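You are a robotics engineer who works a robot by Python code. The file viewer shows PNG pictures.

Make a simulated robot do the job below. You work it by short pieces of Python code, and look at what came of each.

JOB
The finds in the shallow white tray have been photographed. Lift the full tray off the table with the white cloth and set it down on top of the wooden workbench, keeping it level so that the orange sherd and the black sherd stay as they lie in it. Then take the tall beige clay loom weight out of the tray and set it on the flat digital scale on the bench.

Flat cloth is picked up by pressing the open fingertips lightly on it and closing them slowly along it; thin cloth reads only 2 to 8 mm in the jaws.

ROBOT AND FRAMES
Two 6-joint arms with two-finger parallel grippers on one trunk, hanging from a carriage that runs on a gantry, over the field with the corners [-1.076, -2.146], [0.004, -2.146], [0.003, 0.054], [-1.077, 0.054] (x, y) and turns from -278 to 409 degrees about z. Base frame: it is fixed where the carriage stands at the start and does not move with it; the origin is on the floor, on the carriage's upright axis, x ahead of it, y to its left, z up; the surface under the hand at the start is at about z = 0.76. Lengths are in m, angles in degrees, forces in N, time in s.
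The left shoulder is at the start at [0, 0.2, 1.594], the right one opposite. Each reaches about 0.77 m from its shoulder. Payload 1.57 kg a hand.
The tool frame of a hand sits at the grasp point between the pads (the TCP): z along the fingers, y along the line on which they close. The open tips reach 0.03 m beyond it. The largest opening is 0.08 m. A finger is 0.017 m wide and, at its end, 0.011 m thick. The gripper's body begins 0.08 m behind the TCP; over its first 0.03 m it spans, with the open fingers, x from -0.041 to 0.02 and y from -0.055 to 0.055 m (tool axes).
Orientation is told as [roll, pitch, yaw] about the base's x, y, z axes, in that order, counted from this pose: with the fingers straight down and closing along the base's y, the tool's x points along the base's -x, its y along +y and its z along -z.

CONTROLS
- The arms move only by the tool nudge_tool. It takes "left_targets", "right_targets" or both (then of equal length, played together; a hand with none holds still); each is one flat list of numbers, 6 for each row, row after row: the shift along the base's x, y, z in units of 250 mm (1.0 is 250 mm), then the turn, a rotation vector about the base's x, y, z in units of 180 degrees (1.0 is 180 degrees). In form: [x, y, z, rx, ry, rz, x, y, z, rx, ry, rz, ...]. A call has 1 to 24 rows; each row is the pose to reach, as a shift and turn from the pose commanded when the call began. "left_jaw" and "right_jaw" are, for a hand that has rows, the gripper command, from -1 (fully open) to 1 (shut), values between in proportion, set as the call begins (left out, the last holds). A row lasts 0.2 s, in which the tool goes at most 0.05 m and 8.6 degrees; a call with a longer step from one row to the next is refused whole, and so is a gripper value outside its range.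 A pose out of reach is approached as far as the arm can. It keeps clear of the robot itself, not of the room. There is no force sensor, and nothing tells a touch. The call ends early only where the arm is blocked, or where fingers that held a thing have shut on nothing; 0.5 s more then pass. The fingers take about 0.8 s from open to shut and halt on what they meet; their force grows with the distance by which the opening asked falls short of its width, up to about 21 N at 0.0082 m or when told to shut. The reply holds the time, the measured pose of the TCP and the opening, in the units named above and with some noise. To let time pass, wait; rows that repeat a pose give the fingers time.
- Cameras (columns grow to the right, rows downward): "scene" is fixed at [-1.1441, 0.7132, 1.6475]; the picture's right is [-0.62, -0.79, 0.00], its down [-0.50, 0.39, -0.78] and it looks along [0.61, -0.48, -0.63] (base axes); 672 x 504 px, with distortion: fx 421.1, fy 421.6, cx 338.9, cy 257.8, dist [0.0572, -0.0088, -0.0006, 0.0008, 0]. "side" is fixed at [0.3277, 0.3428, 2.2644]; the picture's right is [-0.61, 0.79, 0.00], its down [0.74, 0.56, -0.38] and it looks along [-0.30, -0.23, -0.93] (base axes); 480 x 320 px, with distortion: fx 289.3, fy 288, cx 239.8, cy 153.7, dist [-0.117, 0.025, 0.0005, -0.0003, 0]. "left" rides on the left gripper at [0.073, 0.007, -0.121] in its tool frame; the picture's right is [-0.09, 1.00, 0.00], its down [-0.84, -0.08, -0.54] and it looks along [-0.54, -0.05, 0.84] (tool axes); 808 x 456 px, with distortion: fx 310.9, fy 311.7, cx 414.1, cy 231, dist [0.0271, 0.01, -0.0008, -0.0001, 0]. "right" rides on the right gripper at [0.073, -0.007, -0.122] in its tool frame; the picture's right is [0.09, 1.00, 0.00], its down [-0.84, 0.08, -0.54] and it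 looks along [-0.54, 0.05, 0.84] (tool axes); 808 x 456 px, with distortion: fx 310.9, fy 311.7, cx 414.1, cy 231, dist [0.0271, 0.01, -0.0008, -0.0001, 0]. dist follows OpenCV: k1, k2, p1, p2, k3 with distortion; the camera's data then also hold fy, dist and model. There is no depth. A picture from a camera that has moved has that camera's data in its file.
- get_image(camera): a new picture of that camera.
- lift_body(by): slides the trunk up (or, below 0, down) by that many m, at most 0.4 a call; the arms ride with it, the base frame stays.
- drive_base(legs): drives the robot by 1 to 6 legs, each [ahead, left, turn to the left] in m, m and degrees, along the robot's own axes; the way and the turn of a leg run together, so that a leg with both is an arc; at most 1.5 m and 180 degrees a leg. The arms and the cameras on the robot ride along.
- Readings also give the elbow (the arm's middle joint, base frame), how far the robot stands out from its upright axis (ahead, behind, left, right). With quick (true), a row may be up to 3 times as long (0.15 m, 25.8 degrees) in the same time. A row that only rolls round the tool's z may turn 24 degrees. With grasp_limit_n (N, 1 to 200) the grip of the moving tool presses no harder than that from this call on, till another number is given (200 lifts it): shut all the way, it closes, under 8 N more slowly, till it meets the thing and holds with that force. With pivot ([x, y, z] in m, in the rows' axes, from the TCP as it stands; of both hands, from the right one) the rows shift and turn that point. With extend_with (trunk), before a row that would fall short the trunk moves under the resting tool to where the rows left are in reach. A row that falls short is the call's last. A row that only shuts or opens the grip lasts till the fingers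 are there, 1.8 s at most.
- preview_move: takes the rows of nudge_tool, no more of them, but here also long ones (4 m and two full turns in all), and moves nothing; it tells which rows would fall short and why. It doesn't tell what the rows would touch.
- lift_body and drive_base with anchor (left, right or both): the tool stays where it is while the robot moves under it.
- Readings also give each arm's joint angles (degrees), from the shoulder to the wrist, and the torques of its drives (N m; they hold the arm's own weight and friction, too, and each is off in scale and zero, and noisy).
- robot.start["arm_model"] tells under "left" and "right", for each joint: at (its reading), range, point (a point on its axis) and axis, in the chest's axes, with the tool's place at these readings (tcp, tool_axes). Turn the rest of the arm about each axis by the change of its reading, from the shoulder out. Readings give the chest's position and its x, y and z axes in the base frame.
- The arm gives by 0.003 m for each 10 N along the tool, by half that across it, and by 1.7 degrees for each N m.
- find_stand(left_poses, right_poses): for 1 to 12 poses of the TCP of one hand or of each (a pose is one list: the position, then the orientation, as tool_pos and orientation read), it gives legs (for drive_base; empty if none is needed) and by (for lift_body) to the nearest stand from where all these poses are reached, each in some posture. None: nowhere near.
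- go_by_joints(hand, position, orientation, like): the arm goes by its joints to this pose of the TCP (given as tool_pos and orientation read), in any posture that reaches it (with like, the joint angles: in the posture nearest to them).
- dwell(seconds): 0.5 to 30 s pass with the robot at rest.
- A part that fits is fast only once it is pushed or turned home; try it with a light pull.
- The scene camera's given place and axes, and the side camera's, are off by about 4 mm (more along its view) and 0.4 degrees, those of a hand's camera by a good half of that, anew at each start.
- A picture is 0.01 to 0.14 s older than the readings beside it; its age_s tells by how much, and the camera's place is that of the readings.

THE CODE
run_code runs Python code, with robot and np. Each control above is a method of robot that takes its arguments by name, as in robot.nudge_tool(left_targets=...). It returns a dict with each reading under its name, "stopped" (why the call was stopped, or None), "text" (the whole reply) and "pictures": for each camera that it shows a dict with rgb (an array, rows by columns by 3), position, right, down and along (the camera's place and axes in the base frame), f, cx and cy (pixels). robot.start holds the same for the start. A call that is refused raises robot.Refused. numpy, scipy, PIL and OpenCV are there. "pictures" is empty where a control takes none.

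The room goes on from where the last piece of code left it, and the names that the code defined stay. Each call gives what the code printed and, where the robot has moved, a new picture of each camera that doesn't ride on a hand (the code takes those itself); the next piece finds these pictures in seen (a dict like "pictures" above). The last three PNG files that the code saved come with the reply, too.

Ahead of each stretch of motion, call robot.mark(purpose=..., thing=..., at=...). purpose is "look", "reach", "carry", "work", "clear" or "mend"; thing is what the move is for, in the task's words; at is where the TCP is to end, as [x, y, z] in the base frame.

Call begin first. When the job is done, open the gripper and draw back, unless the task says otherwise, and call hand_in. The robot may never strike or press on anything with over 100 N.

Request:
begin()

```text
The code runs in /workdir/runs/start0.
t: 0.0
left_tool_pos: [0.3193, 0.2003, 0.9996]
left_orientation: [0.1, -28.7, 0.0]
left_width: 0.08
left_joint angles: [0.0, -7.4, 0.0, 82.9, 0.0, -46.8, 0.0]
left_joint torques: [-0.2, 4.36, -0.09, 3.78, -0.05, 0.51, -0.01]
left_elbow: [-0.0073, 0.1994, 1.2898]
right_tool_pos: [0.335, 0.0145, 1.0004]
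right_orientation: [0.0, 0.0, 0.0]
right_width: 0.08
right_joint angles: [-32.5, 41.1, 0.0, 13.9, 0.0, -55.0, 32.4]
right_joint torques: [0.4, 11.01, -0.27, 3.11, -0.02, -0.04, -0.03]
right_elbow: [0.1902, -0.0814, 1.3868]
trunk travel left (down, up): [-0.593, 0.043]
robot x, y, heading: [0.0016, 0.0017, 0.1]
stands out: [0.386, 0.094, 0.263, 0.287]
chest position: [-0.0005, 0.0, 1.5933]
chest axes: [[1.0, 0.0, 0.0], [0.0, 1.0, 0.0], [0.0, 0.0, 1.0]]
at 0 s; pictures: scene, side
```

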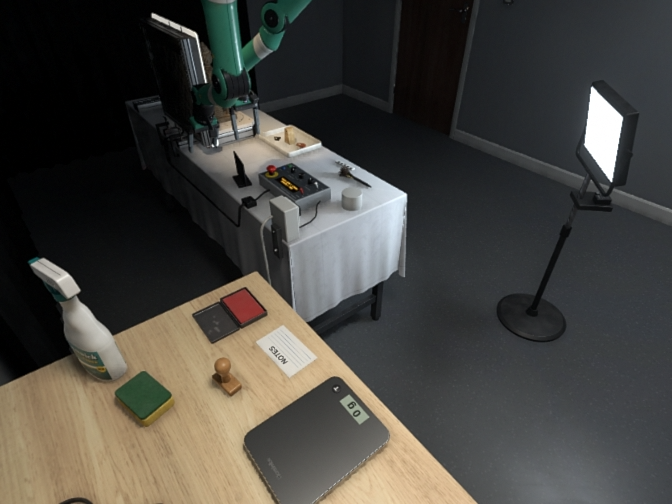

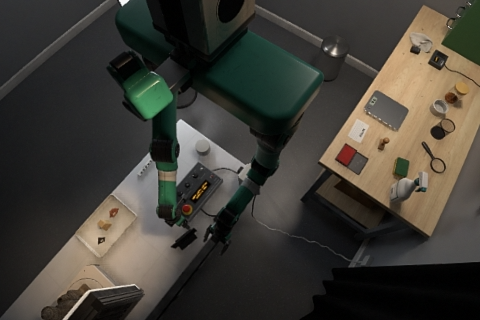

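```python
from PIL import Image
import cv2, json
print(robot.start.keys())
print(robot.start['arm_model'])
P={}
for c in ['scene','side','left','right']:
    r=robot.get_image(camera=c)
    P[c]=r['pictures'][c]
    print(c,{k:v for k,v in P[c].items() if k!='rgb'})
def up(p,box,s,name):
    im=Image.fromarray(p['rgb']).crop(box)
    im=im.resize((int(im.width*s),int(im.height*s)),Image.LANCZOS); im.save(name)
Image.fromarray(np.vstack([P['left']['rgb'],P['right']['rgb']])).save('h.png')
up(P['scene'],(220,90,380,210),7,'a.png')
up(P['side'],(0,0,480,320),3,'b.png')
```

```text
dict_keys(['stopped', 'text', 't', 'left_tool_pos', 'left_orientation', 'left_width', 'left_joint angles', 'left_joint torques', 'left_elbow', 'right_tool_pos', 'right_orientation', 'right_width', 'right_joint angles', 'right_joint torques', 'right_elbow', 'trunk travel left (down, up)', 'robot x, y, heading', 'stands out', 'chest position', 'chest axes', 'pictures', 'arm_model'])
{'left': {'at': [0.01, -7.45, 0.0, 82.89, 0.01, -46.79, -0.02], 'range': [[-107.0, 107.0], [-66.0, 124.0], [0.0, 0.0], [2.0, 147.0], [-164.0, 164.0], [-55.0, 115.0], [-172.0, 172.0]], 'point': [[0.0, 0.1996, 0.0952], [0.0, 0.1996, 0.0], [-0.0118, 0.1996, -0.0901], [-0.0061, 0.1996, -0.3047], [0.0583, 0.1996, -0.3559], [0.213, 0.1996, -0.3961], [0.2466, 0.1996, -0.4575]], 'axis': [[0.0, 0.0, 1.0], [0.0002, -1.0, 0.0], [0.0, 0.0, 0.0], [0.0002, -1.0, 0.0], [-0.9679, -0.0001, 0.2514], [0.0002, -1.0, 0.0001], [-0.4794, 0.0, 0.8776]], 'slides': [False, False, False, False, False, False, False], 'tcp': [0.3209, 0.1996, -0.5936], 'tool_axes': [[-0.8776, 0.0001, -0.4794], [0.0001, 1.0, 0.0], [0.4794, 0.0, -0.8776]]}, 'right': {'at': [-32.47, 41.13, 0.0, 13.89, 0.0, -55.0, 32.45], 'range': [[-107.0, 107.0], [-66.0, 124.0], [0.0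, 0.0], [2.0, 147.0], [-164.0, 164.0], [-55.0, 115.0], [-172.0, 172.0]], 'point': [[0.0, -0.1996, 0.0952], [0.0, -0.1996, 0.0], [0.0504, -0.1675, -0.0684], [0.1893, -0.0791, -0.2062], [0.2252, -0.0563, -0.2767], [0.3357, 0.014, -0.3683], [0.3357, 0.014, -0.4383]], 'axis': [[0.0, 0.0, -1.0], [0.5368, -0.8437, 0.0], [0.0, 0.0, 0.0], [0.5368, -0.8437, 0.0], [0.6913, 0.4399, -0.5733], [0.5368, -0.8437, -0.0001], [0.0003, 0.0002, -1.0]], 'slides': [False, False, False, False, False, False, False], 'tcp': [0.3357, 0.0141, -0.5933], 'tool_axes': [[-1.0, -0.0003, -0.0003], [-0.0003, 1.0, 0.0002], [0.0003, 0.0002, -1.0]]}}
scene {'position': array([-1.1441,  0.7132,  1.6475]), 'right': array([-0.6168, -0.7871,  0.    ]), 'down': array([-0.4964,  0.3889, -0.7761]), 'along': array([ 0.6109, -0.4787, -0.6306]), 'f': 421.1, 'cx': 338.9, 'cy': 257.8, 'fy': 421.6, 'dist': array([ 0.0572, -0.0088, -0.0006,  0.0008,  0.    ]), 'model': 'radial', 'age_s': 0.08}
side {'position': array([0.3277, 0.3428, 2.2644]), 'right': array([-0.6075,  0.7943,  0.    ]), 'down': array([ 0.7359,  0.5628, -0.3764]), 'along': array([-0.299 , -0.2287, -0.9265]), 'f': 289.3, 'cx': 239.8, 'cy': 153.7, 'fy': 288.0, 'dist': array([-0.117 ,  0.025 ,  0.0005, -0.0003,  0.    ]), 'model': 'radial', 'age_s': 0.084}
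left {'position': array([0.198 , 0.2053, 1.0711]), 'right': array([0.0808, 0.9957, 0.0443]), 'down': array([ 0.4747, -0.0775,  0.8767]), 'along': array([ 0.8764, -0.0498, -0.479 ]), 'f': 310.9, 'cx': 414.1, 'cy': 231.0, 'fy': 311.7, 'dist': array([ 0.0271,  0.01  , -0.0008, -0.0001,  0.    ]), 'model': 'radial', 'age_s': 0.089}
right {'position': array([0.2623, 0.0079, 1.1206]), 'right': array([-9.180e-02,  9.958e-01,  3.000e-04]), 'down': array([0.8365, 0.0769, 0.5424]), 'along': array([ 0.5402,  0.0501, -0.84  ]), 'f': 310.9, 'cx': 414.1, 'cy': 231.0, 'fy': 311.7, 'dist': array([ 0.0271,  0.01  , -0.0008, -0.0001,  0.    ]), 'model': 'radial', 'age_s': 0.091}
at 0 s; pictures: h.png, a.png, b.png
```

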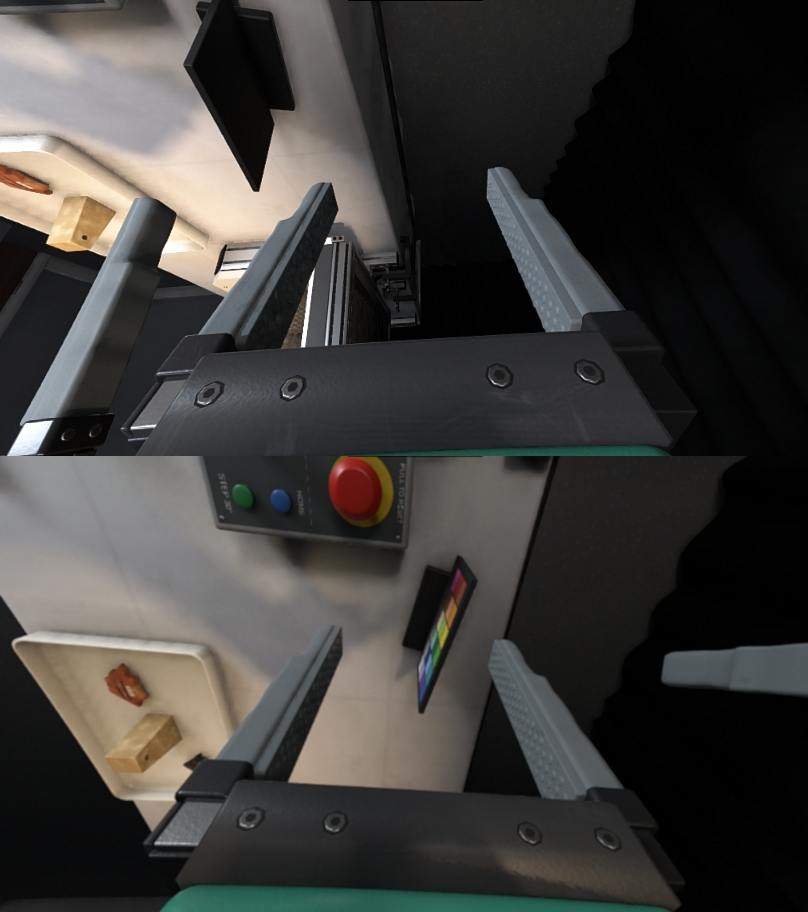

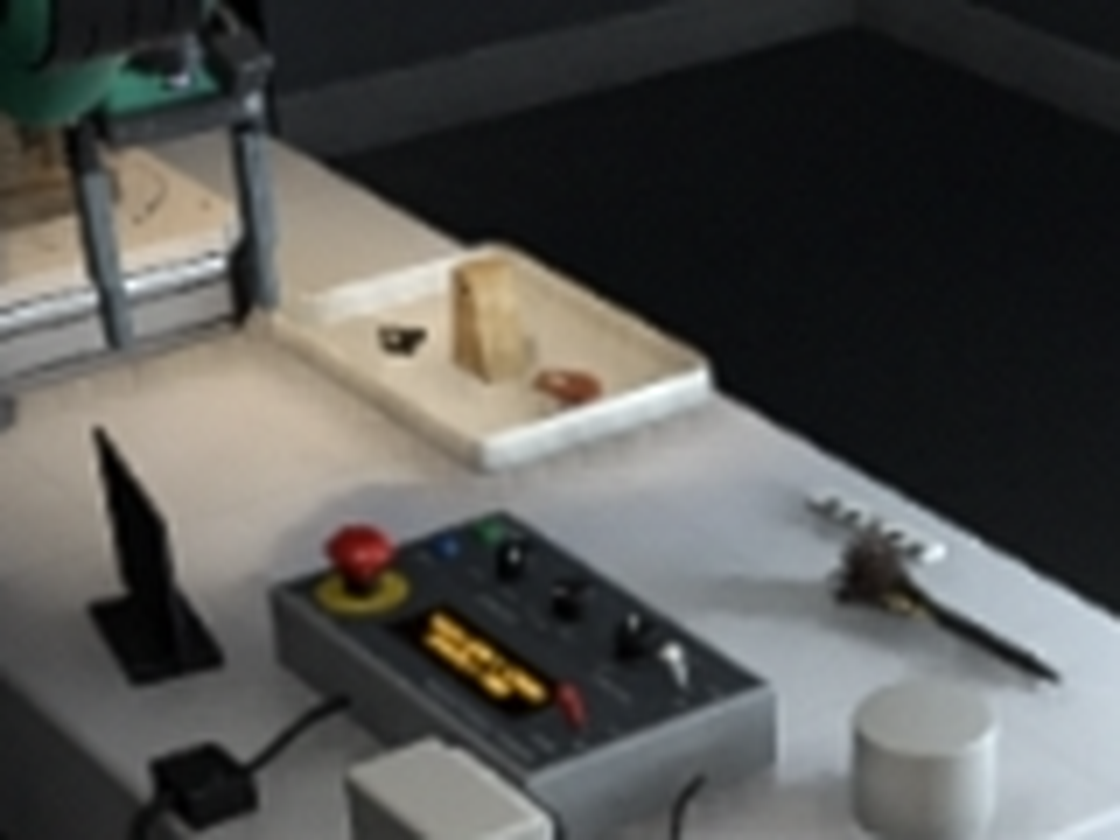

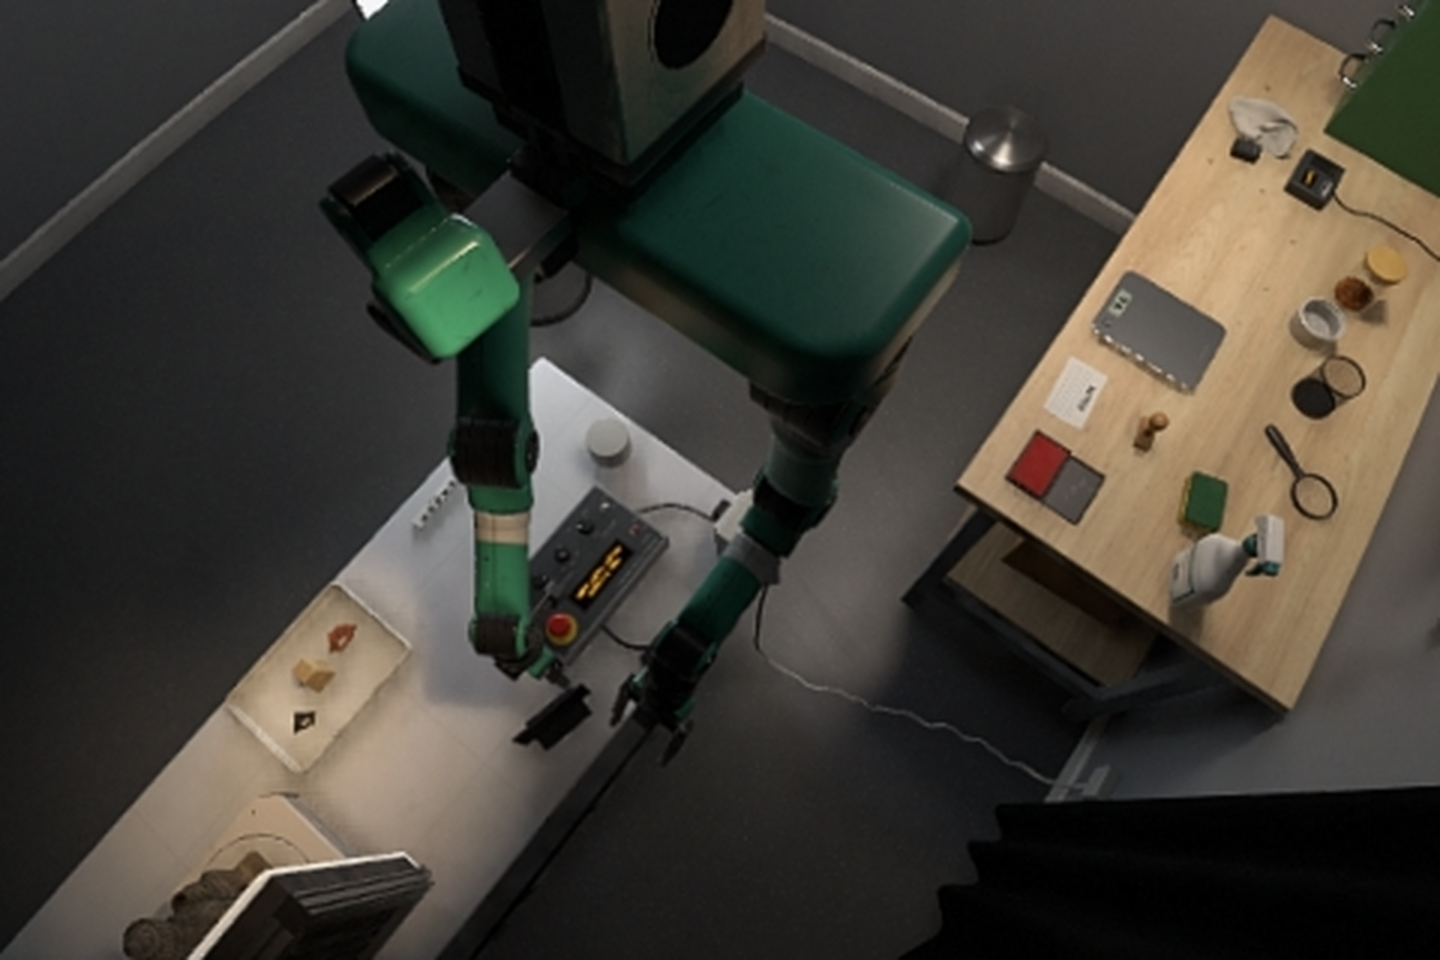

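```python
def K(p): return np.array([[p['f'],0,p['cx']],[0,p.get('fy',p['f']),p['cy']],[0,0,1.]])
def Rm(p):
    M=np.stack([p['right'],p['down'],p['along']],1)
    u,s,vt=np.linalg.svd(M); return u@vt
def ray(p,uv):
    n=cv2.undistortPoints(np.array([[uv]],float),K(p),np.array(p['dist'],float))[0,0]
    d=Rm(p)@np.array([n[0],n[1],1.]); return np.array(p['position'],float),d/np.linalg.norm(d)
def onz(p,uv,z):
    o,d=ray(p,uv); return o+d*(z-o[2])/d[2]
def tri(*obs):
    A=np.zeros((3,3));b=np.zeros(3);rs=[]
    for p,uv in obs:
        o,d=ray(p,uv);M=np.eye(3)-np.outer(d,d);A+=M;b+=M@o;rs.append((o,M))
    x=np.linalg.solve(A,b); return x,[round(float(np.linalg.norm(M@(x-o))),4) for o,M in rs]
def proj(p,X):
    X=np.atleast_2d(np.array(X,float)); Xc=(X-p['position'])@Rm(p)
    uv,_=cv2.projectPoints(Xc,np.zeros(3),np.zeros(3),K(p),np.array(p['dist'],float)); return uv[:,0]
from PIL import ImageDraw
def crop(p,box,s,name,step=10,gain=1.0,pts=None):
    a=p['rgb'] if isinstance(p,dict) else p
    a=np.clip((a/255.)**(1/gain)*255,0,255).astype(np.uint8)
    im=Image.fromarray(a).crop(box); im=im.resize((int(im.width*s),int(im.height*s)),Image.BICUBIC)
    d=ImageDraw.Draw(im)
    if step:
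      for u in range((box[0]//step+1)*step,box[2],step):
        x=(u+.5-box[0])*s; d.line([(x,0),(x,8)],fill=(255,255,0)); d.text((x+2,8),str(u),fill=(255,255,0))
      for v in range((box[1]//step+1)*step,box[3],step):
        y=(v+.5-box[1])*s; d.line([(0,y),(8,y)],fill=(255,255,0)); d.text((10,y-4),str(v),fill=(255,255,0))
      for u in range((box[0]//step+1)*step,box[2],step):
        for v in range((box[1]//step+1)*step,box[3],step):
            x=(u+.5-box[0])*s;y=(v+.5-box[1])*s; d.point([(x,y),(x+1,y),(x,y+1),(x+1,y+1)],fill=(0,255,255))
    if pts is not None:
        for u,v in pts:
            x=(u+.5-box[0])*s;y=(v+.5-box[1])*s; d.ellipse([x-2,y-2,x+2,y+2],outline=(255,0,0))
    im.save(name)
np.set_printoptions(precision=4,suppress=True)
def avg(c,n=6):
    ps=[robot.get_image(camera=c)['pictures'][c] for _ in range(n)]
    p=dict(ps[0]); p['rgb']=np.mean([q['rgb'] for q in ps],0).round().astype(np.uint8)
    for k in ['position','right','down','along']: p[k]=np.mean([q[k] for q in ps],0)
    return p
P0={c:avg(c) for c in P}
crop(P0['scene'],(250,115,330,165),14,'a.png')
crop(P0['side'],(65,185,145,265),12,'b.png')
crop(P0['right'],(0,160,260,370),5,'c.png',20)
```

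```text
at 0 s; pictures: a.png, b.png, c.png
```

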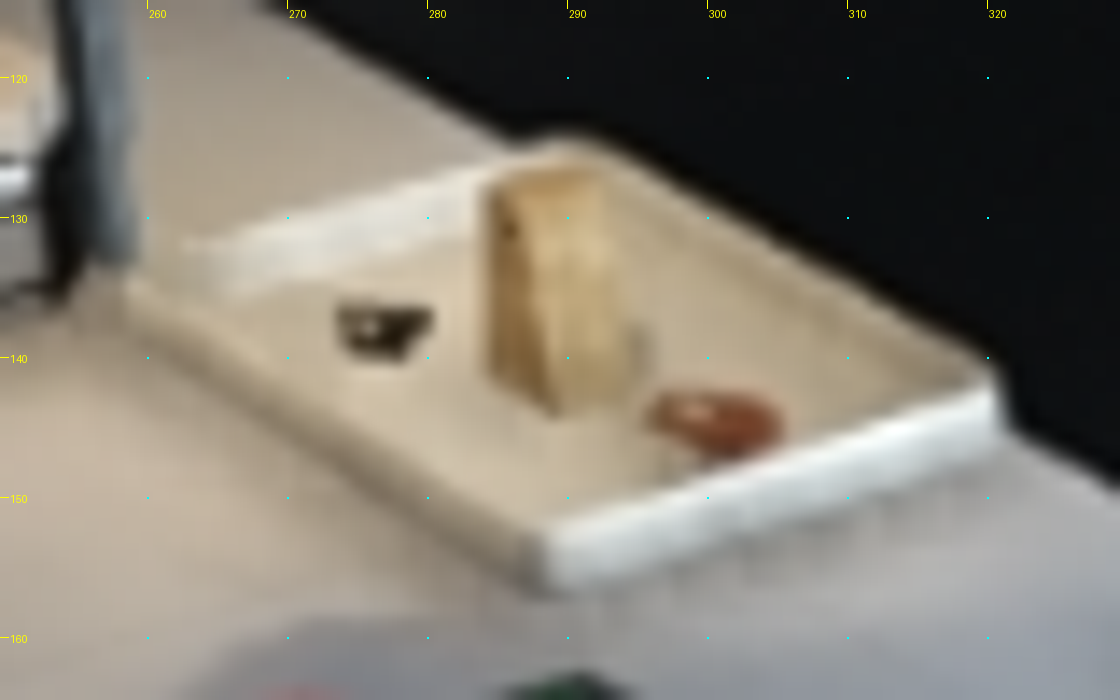

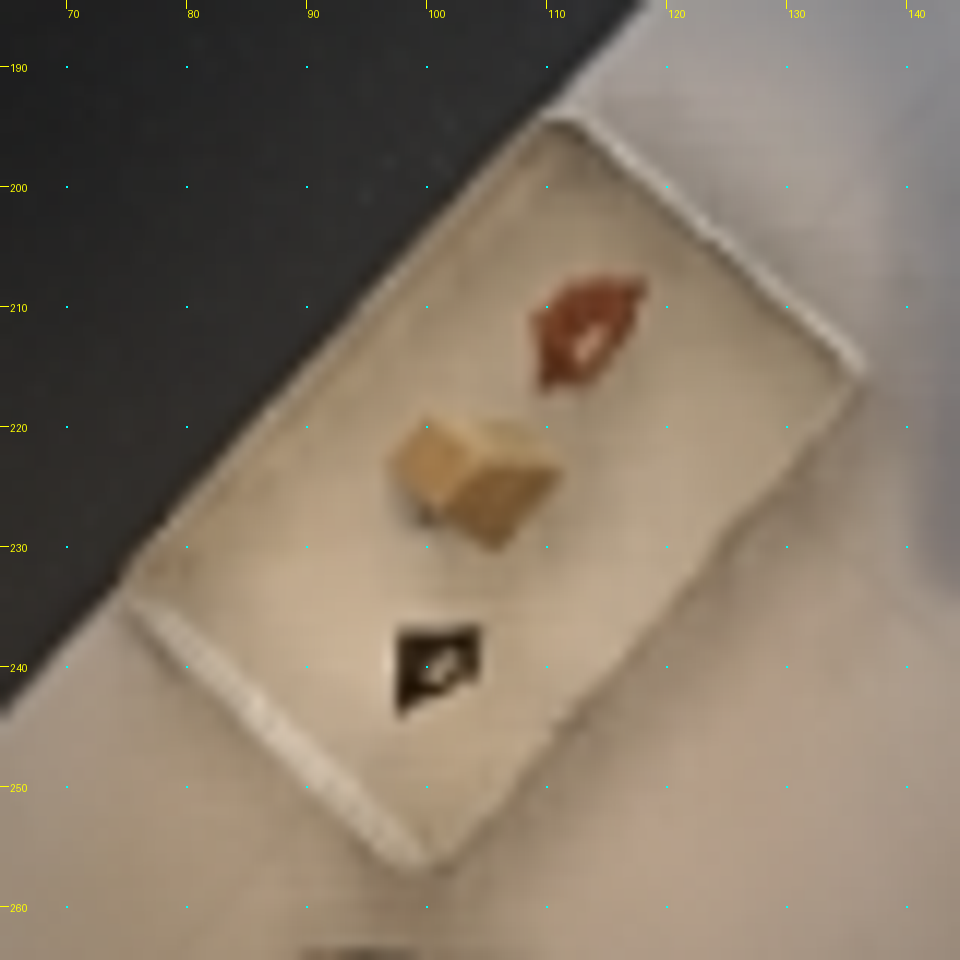

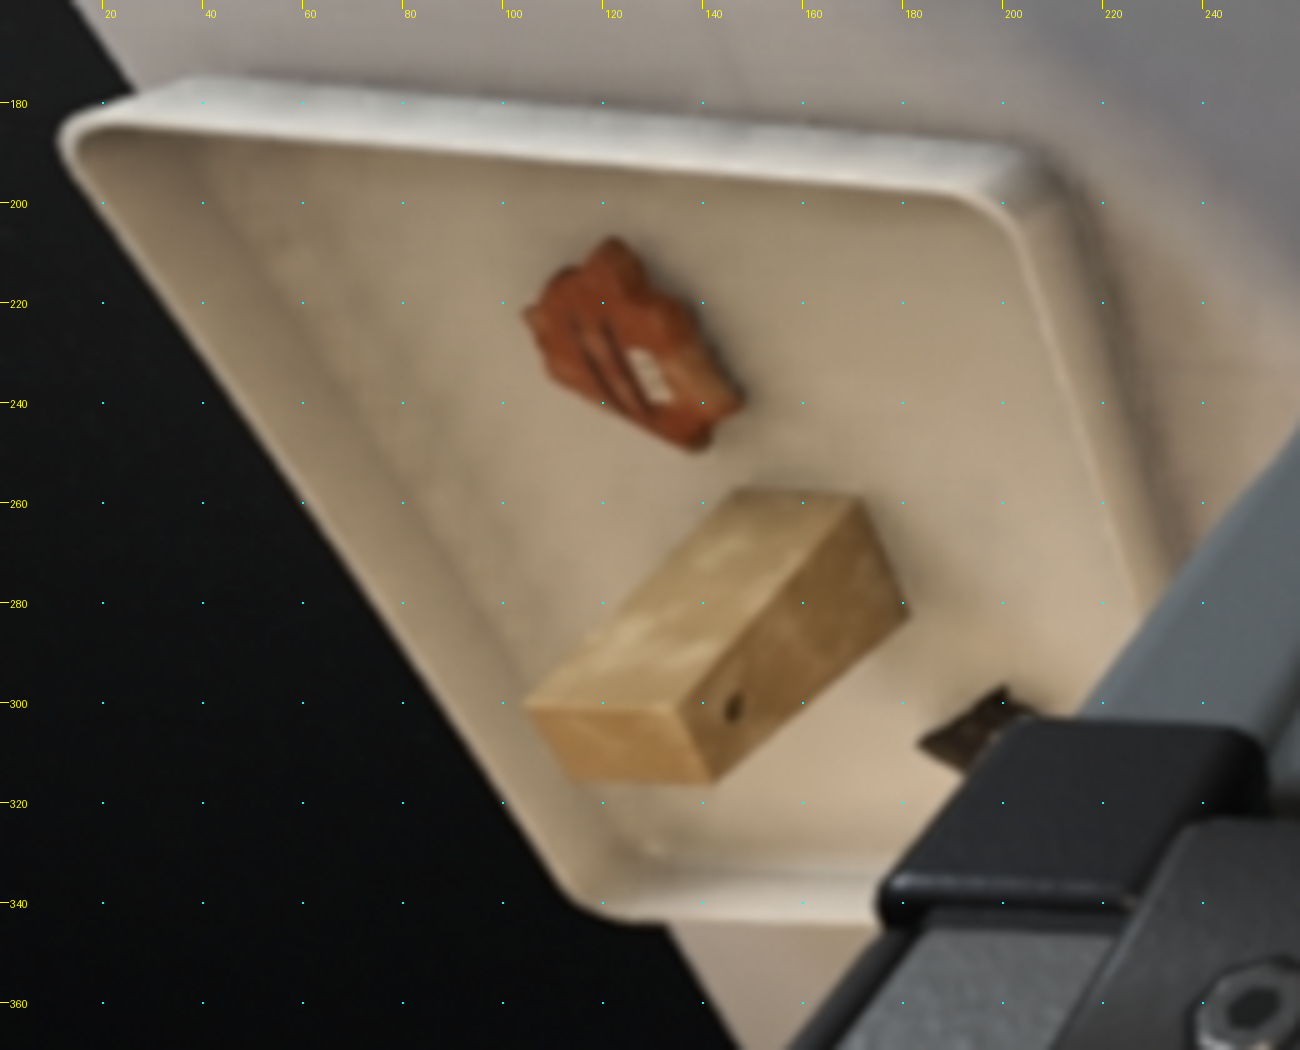

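```python
sc,sd,R0,L0=P0['scene'],P0['side'],P0['right'],P0['left']
print('A(-x,-y)',tri((sc,(321,141)),(sd,(110.7,193)),(R0,(8,183))))
print('B(-x,+y)',tri((sc,(288.3,152.7)),(sd,(137,215.5)),(R0,(200,197.5))))
print('C(+x,-y)',tri((sc,(290,123.7)),(sd,(73.5,234)),(R0,(116,343))))
print('D',tri((sc,(257,134)),(sd,(100,258.5))))
print('loom top -x+y',tri((R0,(134.5,301)),(sd,(104,222.7)),(sc,(287,128.7))))
print('loom top -x-y',tri((R0,(104.5,300.5)),(sd,(100,219.5)),(sc,(292.5,127.3))))
print('loom top +x+y',tri((R0,(142,316)),(sd,(101,226.7)),(sc,(284,127.5))))
print('loom bot -x+y',tri((R0,(171.5,259)),(sd,(111.5,223.7)),(sc,(289.3,144.2))))
print('loom bot +x+y',tri((R0,(181.3,282)),(sd,(105.7,230.3)),(sc,(284,141.3))))
crop(sc,(0,240,480,504),3,'a.png',20)
crop(sd,(300,0,480,250),5,'b.png',20)
crop(L0,(0,110,260,300),5,'c.png',20)
```

```text
A(-x,-y) (array([ 0.4549, -0.429 ,  0.7857]), [0.0009, 0.0048, 0.0047])
B(-x,+y) (array([ 0.4511, -0.2334,  0.7836]), [0.0027, 0.003, 0.0055])
C(+x,-y) (array([ 0.732 , -0.4291,  0.7859]), [0.0003, 0.0031, 0.0028])
D (array([ 0.7254, -0.2299,  0.7837]), [0.0027, 0.0027])
loom top -x+y (array([ 0.5794, -0.3169,  0.8353]), [0.0059, 0.0059, 0.0004])
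loom top -x-y (array([ 0.5808, -0.3485,  0.8344]), [0.004, 0.0032, 0.0008])
loom top +x+y (array([ 0.6032, -0.3147,  0.8358]), [0.0055, 0.0056, 0.0012])
loom bot -x+y (array([ 0.5702, -0.3168,  0.7609]), [0.0053, 0.005, 0.0008])
loom bot +x+y (array([ 0.6138, -0.3152,  0.7618]), [0.0045, 0.0056, 0.0015])
at 0 s; pictures: a.png, b.png, c.png
```

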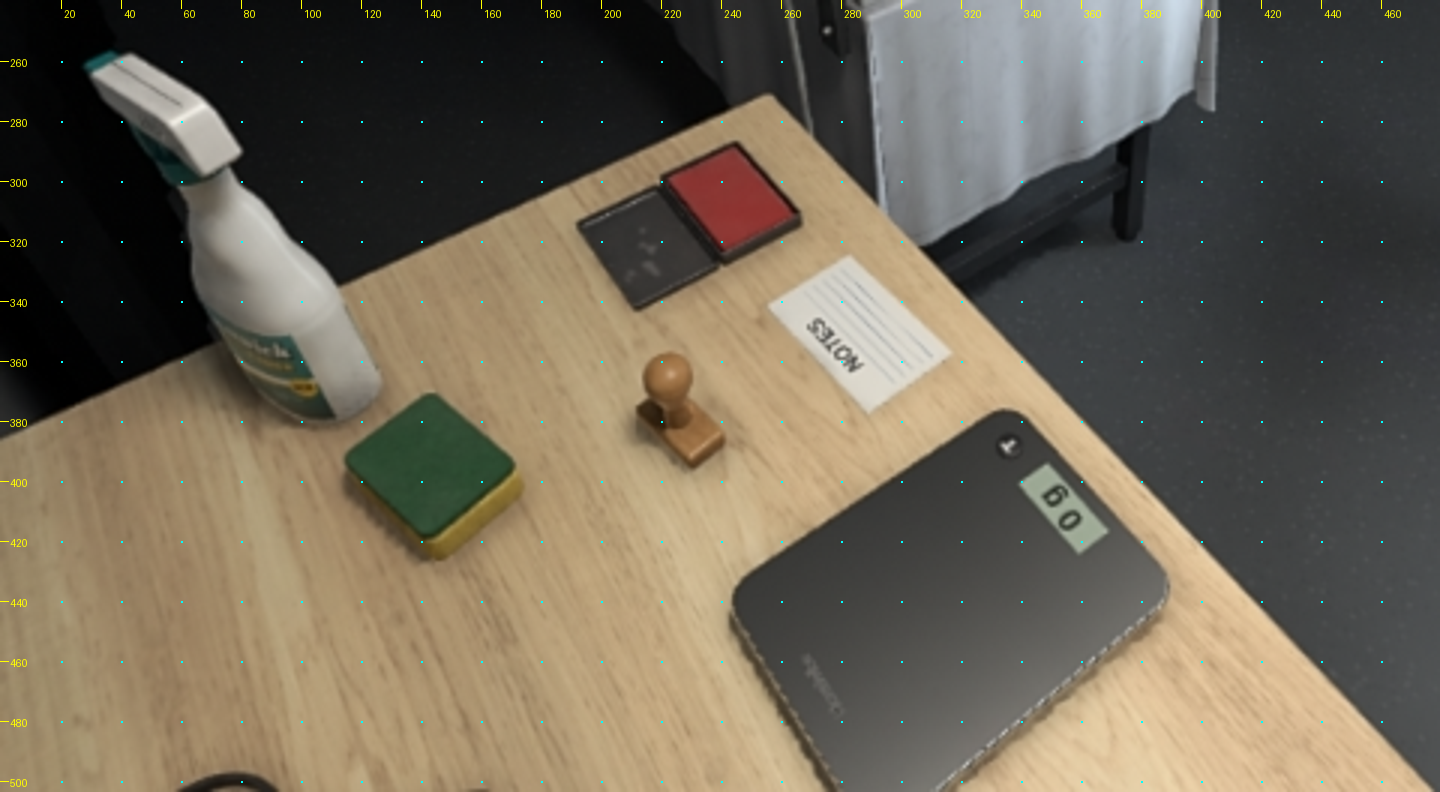

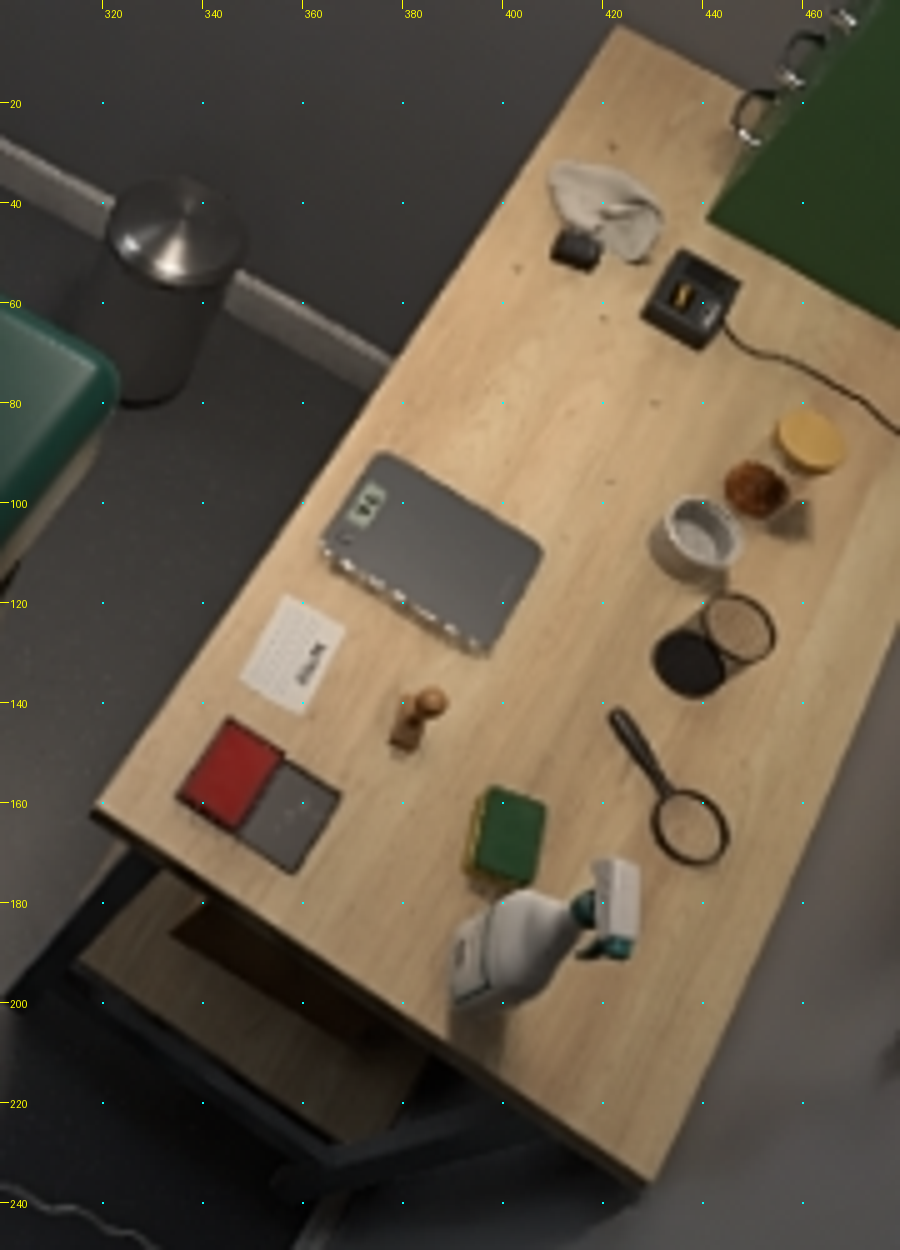

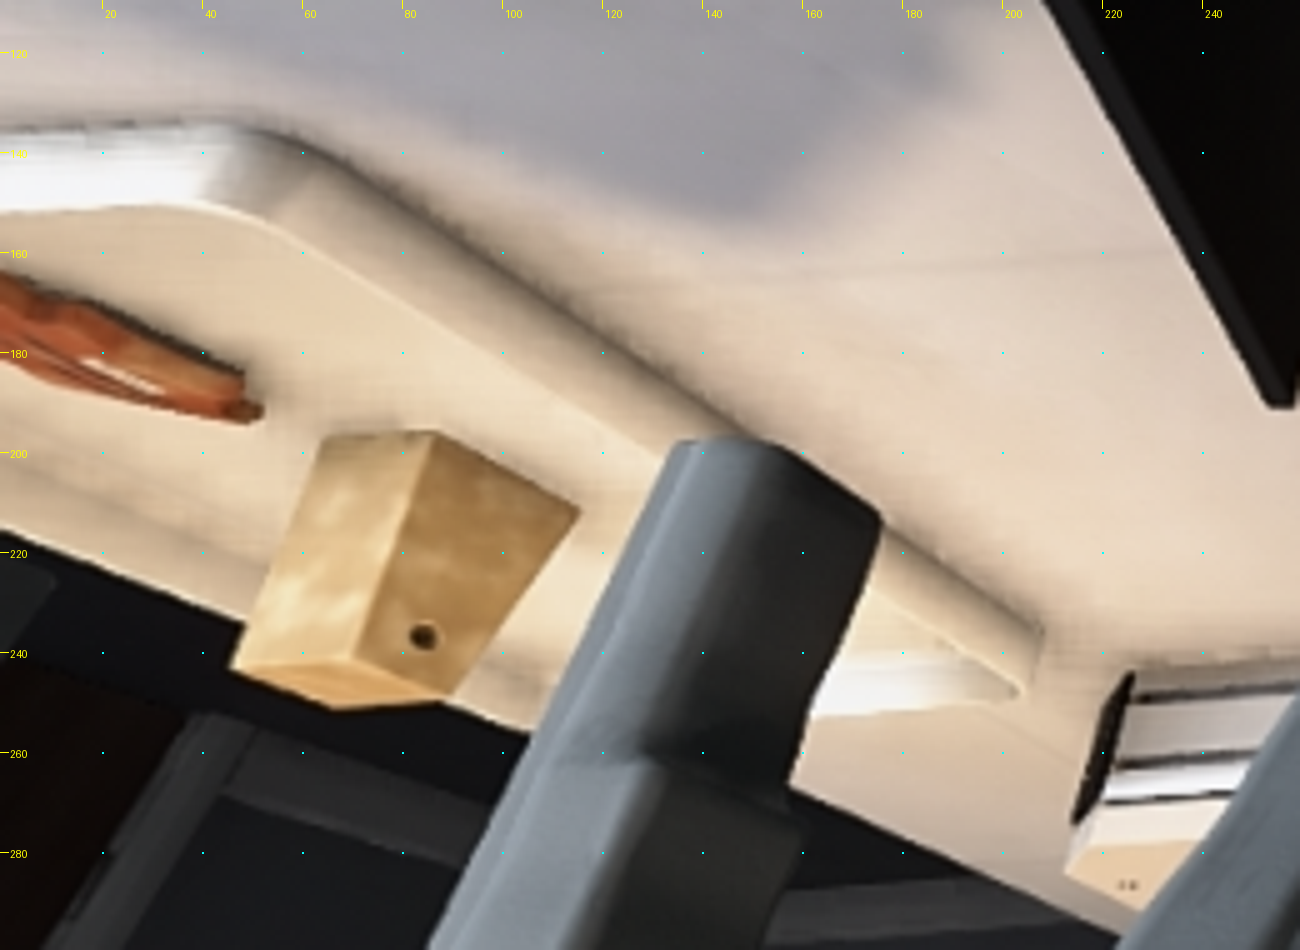

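```python
for n,a,b in [('corner',(256,270.3),(317.3,160.7)),('card1',(283,324),(347,135)),('card2',(316.5,357),(356.5,118.3)),('card3',(289,377),(368.7,124.7)),('card4',(255.3,341),(359.7,142.3)),('lid1',(191.5,314.3),(358,174)),('lid2',(212,342.5),(367.7,158.7)),('disp',(354,408.5),(372.7,100.3)),('btn',(335.7,387.7),(368.5,107))]:
    print(n,tri((sc,a),(sd,b)))
print('loom via hands',tri((R0,(134.5,301)),(L0,(70,241))),tri((R0,(171.5,259)),(L0,(86,195.5))),tri((R0,(181.3,282)),(L0,(115.3,211.5))),tri((R0,(104.5,300.5)),(L0,(45.3,242.7))))
def ortho(p,z,x0,x1,y0,y1,res,name,gain=1.3,grid=0.1):
    xs=np.arange(x0,x1,res);ys=np.arange(y1,y0,-res)
    X,Y=np.meshgrid(xs,ys);pts=np.stack([X.ravel(),Y.ravel(),np.full(X.size,z)],1)
    Xc=(pts-p['position'])@Rm(p); a=Xc[:,0]/Xc[:,2];b=Xc[:,1]/Xc[:,2];r2=a*a+b*b;k1,k2,p1,p2,_=p['dist']
    f=1+k1*r2+k2*r2*r2
    u=(a*f+2*p1*a*b+p2*(r2+2*a*a))*p['f']+p['cx'];v=(b*f+p1*(r2+2*b*b)+2*p2*a*b)*p['fy']+p['cy']
    u[(Xc[:,2]<=0)|(r2>3)]=-10
    im=cv2.remap(p['rgb'],u.reshape(X.shape).astype(np.float32),v.reshape(X.shape).astype(np.float32),cv2.INTER_CUBIC)
    im=Image.fromarray(np.clip((im/255.)**(1/gain)*255,0,255).astype(np.uint8));d=ImageDraw.Draw(im)
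    for x in np.arange(np.ceil(x0/grid)*grid,x1,grid):
        d.text(((x-x0)/res,2),'%.2f'%x,fill=(255,255,0))
        for y in np.arange(np.ceil(y0/grid)*grid,y1,grid):
            U,V=(x-x0)/res,(y1-y)/res; d.line([(U-3,V),(U+3,V)],fill=(0,255,255)); d.line([(U,V-3),(U,V+3)],fill=(0,255,255))
    for y in np.arange(np.ceil(y0/grid)*grid,y1,grid): d.text((2,(y1-y)/res),'%.2f'%y,fill=(255,255,0))
    im.save(name); return im
ortho(sd,0.76,-0.4,1.3,-0.7,0.5,0.0015,'a.png')
ortho(sd,0.90,-1.9,-0.2,0.2,1.3,0.0013,'b.png')
crop(sc,(100,0,420,260),4,'c.png',20,gain=1.8)
```

```text
corner (array([-0.3208,  0.3481,  0.8967]), [0.006, 0.006])
card1 (array([-0.539 ,  0.3986,  0.906 ]), [0.0056, 0.0056])
card2 (array([-0.6629,  0.3913,  0.9041]), [0.0056, 0.0056])
card3 (array([-0.6696,  0.4653,  0.905 ]), [0.0063, 0.0063])
card4 (array([-0.5439,  0.4744,  0.9061]), [0.0056, 0.0056])
lid1 (array([-0.3813,  0.5526,  0.9085]), [0.0065, 0.0065])
lid2 (array([-0.4878,  0.5525,  0.906 ]), [0.0048, 0.0048])
disp (array([-0.8138,  0.4109,  0.9193]), [0.0061, 0.0061])
btn (array([-0.7576,  0.4114,  0.9207]), [0.006, 0.006])
loom via hands (array([ 0.5662, -0.2984,  0.8453]), [0.002, 0.002]) (array([ 0.5582, -0.3005,  0.774 ]), [0.0029, 0.0029]) (array([ 0.6017, -0.3003,  0.7739]), [0.0019, 0.0019]) (array([ 0.5658, -0.3296,  0.8461]), [0.0027, 0.0027])
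at 0 s; pictures: a.png, b.png, c.png
```

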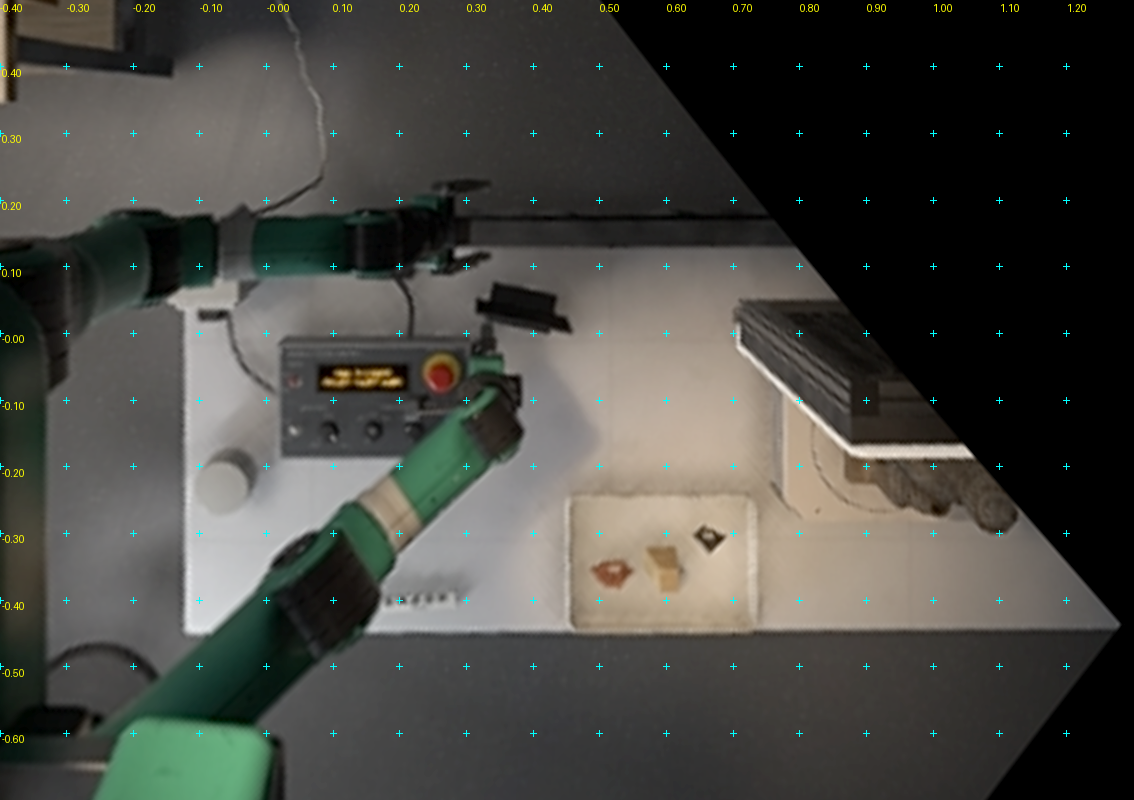

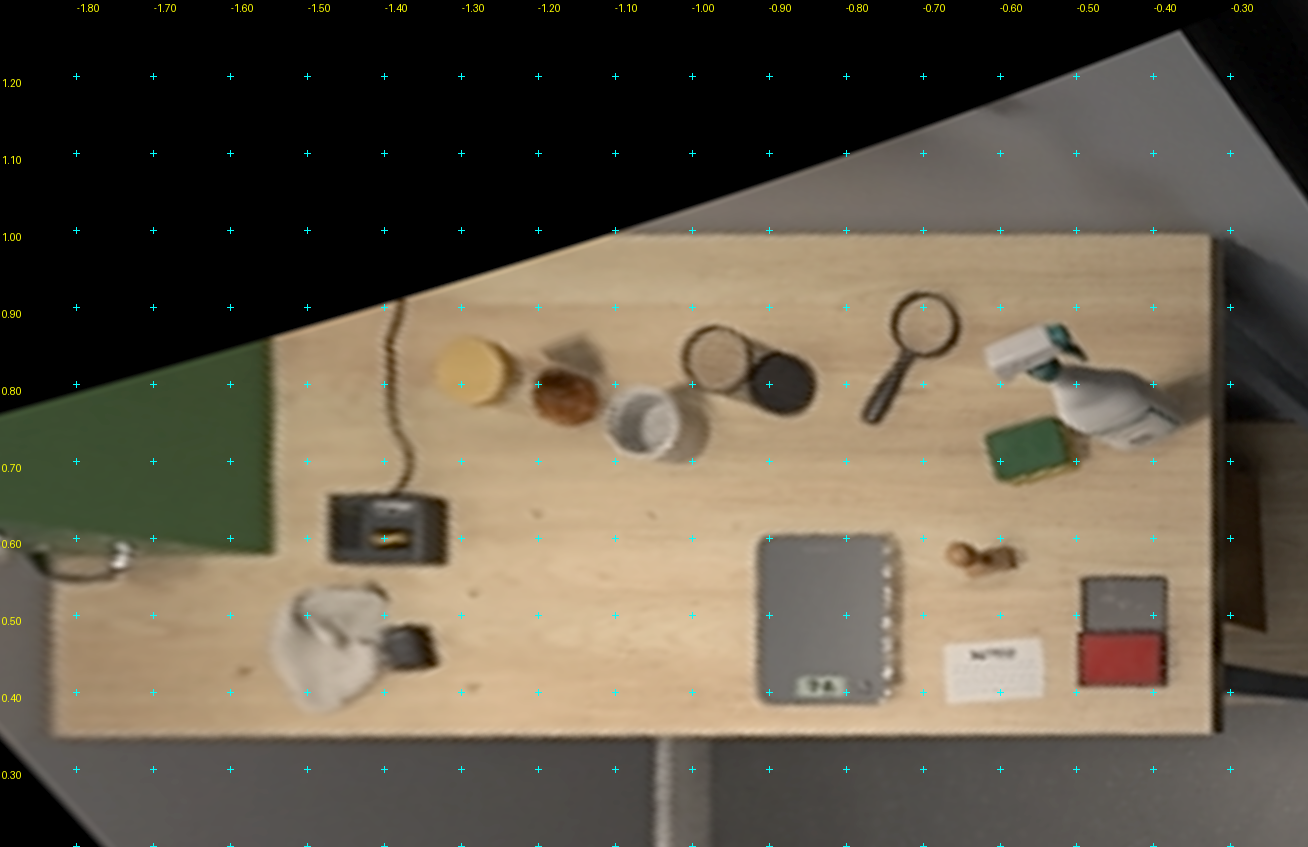

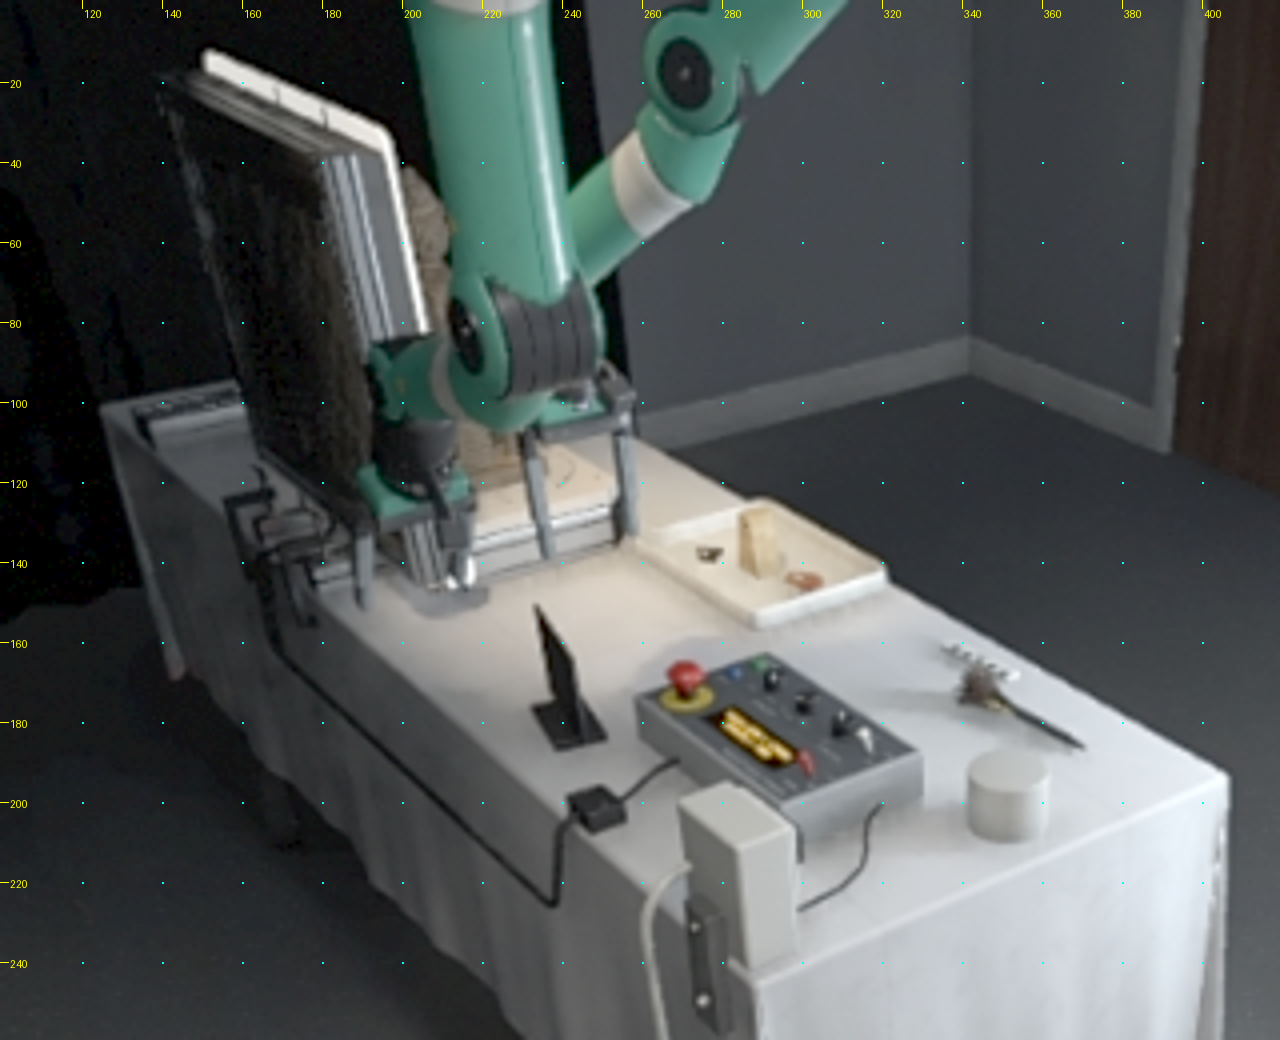

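```python
from scipy.spatial.transform import Rotation as Ro
from scipy.optimize import least_squares
AM=robot.start['arm_model']
R_down=np.diag([-1.,1,-1])
def Rtool(o): return Ro.from_euler('xyz',o,degrees=True).as_matrix()@R_down
def fk(h,q):
    m=AM[h];R=np.eye(3);t=np.zeros(3)
    for i in range(7):
        a=np.array(m['axis'][i]);p=np.array(m['point'][i])
        if np.linalg.norm(a)<.5: continue
        Ri=Ro.from_rotvec(a/np.linalg.norm(a)*np.radians(q[i]-m['at'][i])).as_matrix()
        t=t+R@(p-Ri@p);R=R@Ri
    return R@np.array(m['tcp'])+t,R@np.array(m['tool_axes']).T
def ik(h,p,R,q0=(0,40,0,45,0,-45,0)):
    def f(q):
        a,b=fk(h,q);return np.r_[a-p,0.2*Ro.from_matrix(b@R.T).as_rotvec(),q[2]*1e-3]
    s=least_squares(f,q0);return s.x.round(1),round(float(np.linalg.norm(s.fun)),4)
for pit in (-35,-40,-45):
    for dz in (-0.38,-0.40,-0.42,-0.44,-0.46,-0.48):
        print(pit,dz,ik('left',np.array([0.57,0.1,dz]),Rtool([0,pit,0])))
print('panel top near',tri((sc,(196,32)),(sd,(89,291))))
print('panel low near',tri((sc,(216,135)),(sd,(135,285))))
print(robot.find_stand(left_poses=[[0.57,-0.225,0.80,0,-40,0]],right_poses=[[0.57,-0.425,0.80,0,-40,0]])['text'])
```

```text
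-35 -0.38 (array([-12.7,  38.7,  -0. ,  64.2,  -7.8, -68.7,  13.3]), 0.0)
-35 -0.4 (array([-12.7,  38.5,   0. ,  59.8,  -8.1, -64.1,  14. ]), 0.0)
-35 -0.42 (array([-12.7,  38.7,   0. ,  54.5,  -8.5, -59.2,  14.8]), 0.0)
-35 -0.44 (array([-12.7,  39.5,   0. ,  48. ,  -9. , -53.6,  15.9]), 0.0)
-35 -0.46 (array([-12.7,  41.4,  -0. ,  39.5, -10. , -46.9,  17.3]), 0.0)
-35 -0.48 (array([-12.7,  46.1,  -0. ,  24.4, -12.2, -36.8,  20.3]), 0.0)
-40 -0.38 (array([-13.2,  34.8,   0. ,  68.6,  -9.3, -64.4,  14.2]), 0.0)
-40 -0.4 (array([-13.2,  34.6,   0. ,  64.2,  -9.7, -59.9,  15.1]), 0.0)
-40 -0.42 (array([-13.2,  34.7,  -0. ,  59.1, -10.3, -55. ,  16.1]), 0.0)
-40 -0.44 (array([-13.2,  35.4,  -0. ,  52.9, -11.1, -49.6,  17.4]), 0.0)
-40 -0.46 (array([-13.2,  36.9,   0. ,  45.2, -12.3, -43.5,  19.1]), 0.0)
-40 -0.48 (array([-13.2,  39.9,  -0. ,  34.1, -14.6, -35.7,  22.1]), 0.0)
-45 -0.38 (array([-13.6,  31.4,   0. ,  71.6, -11.2, -59.3,  15.5]), 0.0)
-45 -0.4 (array([-13.6,  31.2,  -0. ,  67.2, -11.8, -54.7,  16.6]), 0.0)
-45 -0.42 (array([-13.6,  31.3,   0. ,  62. , -12.6, -49.9,  17.9]), 0.0)
-45 -0.44 (array([-13.6,  32. ,   0. ,  55.9, -13.7, -44.6,  19.6]), 0.0)
-45 -0.46 (array([-13.6,  33.4,   0. ,  48.4, -15.5, -38.6,  21.9]), 0.0)
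-45 -0.48 (array([-13.6,  36.1,  -0. ,  38.1, -18.6, -31.4,  25.8]), 0.0)
panel top near (array([ 0.6925, -0.0023,  1.2657]), [0.0023, 0.0023])
panel low near (array([0.6836, 0.0052, 0.8504]), [0.0035, 0.0035])
legs: None
by: None
at 0 s; pictures: scene, side
```

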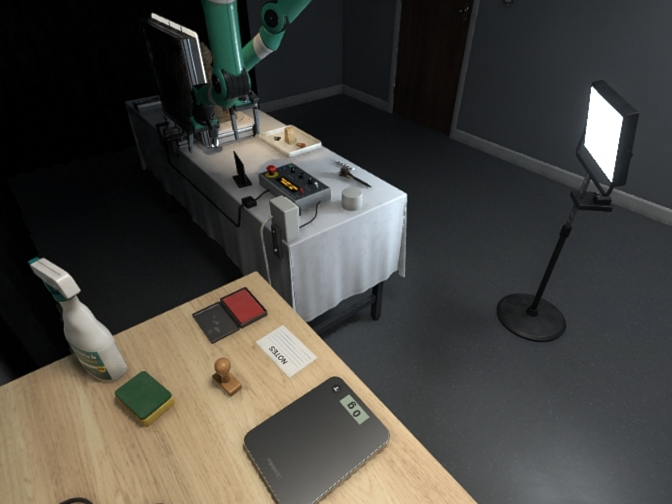

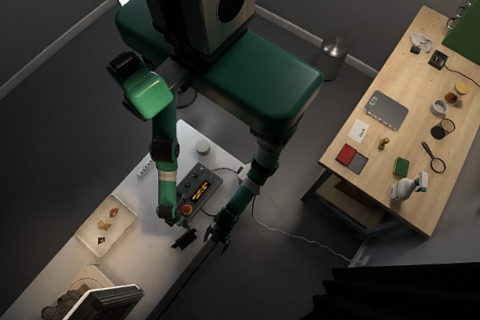

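```python
for pit in (-30,-40,-45,-55):
    for x,z in ((0.57,0.80),(0.57,1.0),(0.5,0.8)):
        a=robot.find_stand(left_poses=[[x,-0.225,z,0,pit,0]],right_poses=[[x,-0.425,z,0,pit,0]])
        b=robot.find_stand(left_poses=[[x,-0.225,z,0,pit,0]])
        print(pit,x,z,a['text'].replace('\n',' '),'|',b['text'].replace('\n',' '))
print(proj(sc,[[0,0,1.3],[0,0,1.4],[-0.09,0,1.35],[0,0,1.5]]))
```

```text
-30 0.57 0.8 legs: None by: None | legs: [[0.0, -0.075, 0.0], [0.0, 0.0, -60.0]] by: -0.4
-30 0.57 1.0 legs: None by: None | legs: [[0.0001, -0.1502, 0.0], [0.0, 0.0, -30.0]] by: -0.4
-30 0.5 0.8 legs: None by: None | legs: [[0.0, -0.15, 0.0], [0.0, 0.0, -30.0]] by: -0.4
-40 0.57 0.8 legs: None by: None | legs: [[0.0, -0.15, 0.0], [0.0, 0.0, -30.0]] by: -0.5
-40 0.57 1.0 legs: None by: None | legs: [[0.0, -0.15, 0.0], [0.0, 0.0, -30.0]] by: -0.3
-40 0.5 0.8 legs: [[0.0003, -0.4502, 0.0], [0.0, 0.0, 30.0]] by: -0.4 | legs: [[0.0, -0.225, 0.0]] by: -0.5
-45 0.57 0.8 legs: None by: None | legs: [[0.0, -0.225, 0.0], [0.0, 0.0, -15.0]] by: -0.5
-45 0.57 1.0 legs: None by: None | legs: [[0.0, -0.225, 0.0], [0.0, 0.0, -15.0]] by: -0.3
-45 0.5 0.8 legs: [[0.0, -0.225, 0.0], [0.0, 0.0, -30.0]] by: -0.4 | legs: [[0.0, -0.225, 0.0]] by: -0.5
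-55 0.57 0.8 legs: [[0.0, -0.3, 0.0]] by: -0.4 | legs: [[0.0, -0.225, 0.0], [0.0, 0.0, -15.0]] by: -0.5
-55 0.57 1.0 legs: [[0.0, -0.3, 0.0]] by: -0.2 | legs: [[0.0, -0.15, 0.0], [0.0, 0.0, -15.0]] by: -0.4
-55 0.5 0.8 legs: [[0.0, -0.3, 0.0]] by: -0.4 | legs: [[0.0, -0.225, 0.0]] by: -0.5
[[290.1224  62.6333]
 [287.3323  23.5143]
 [306.6705  50.1405]
 [284.1683 -20.5962]]
at 0 s; pictures: scene, side
```

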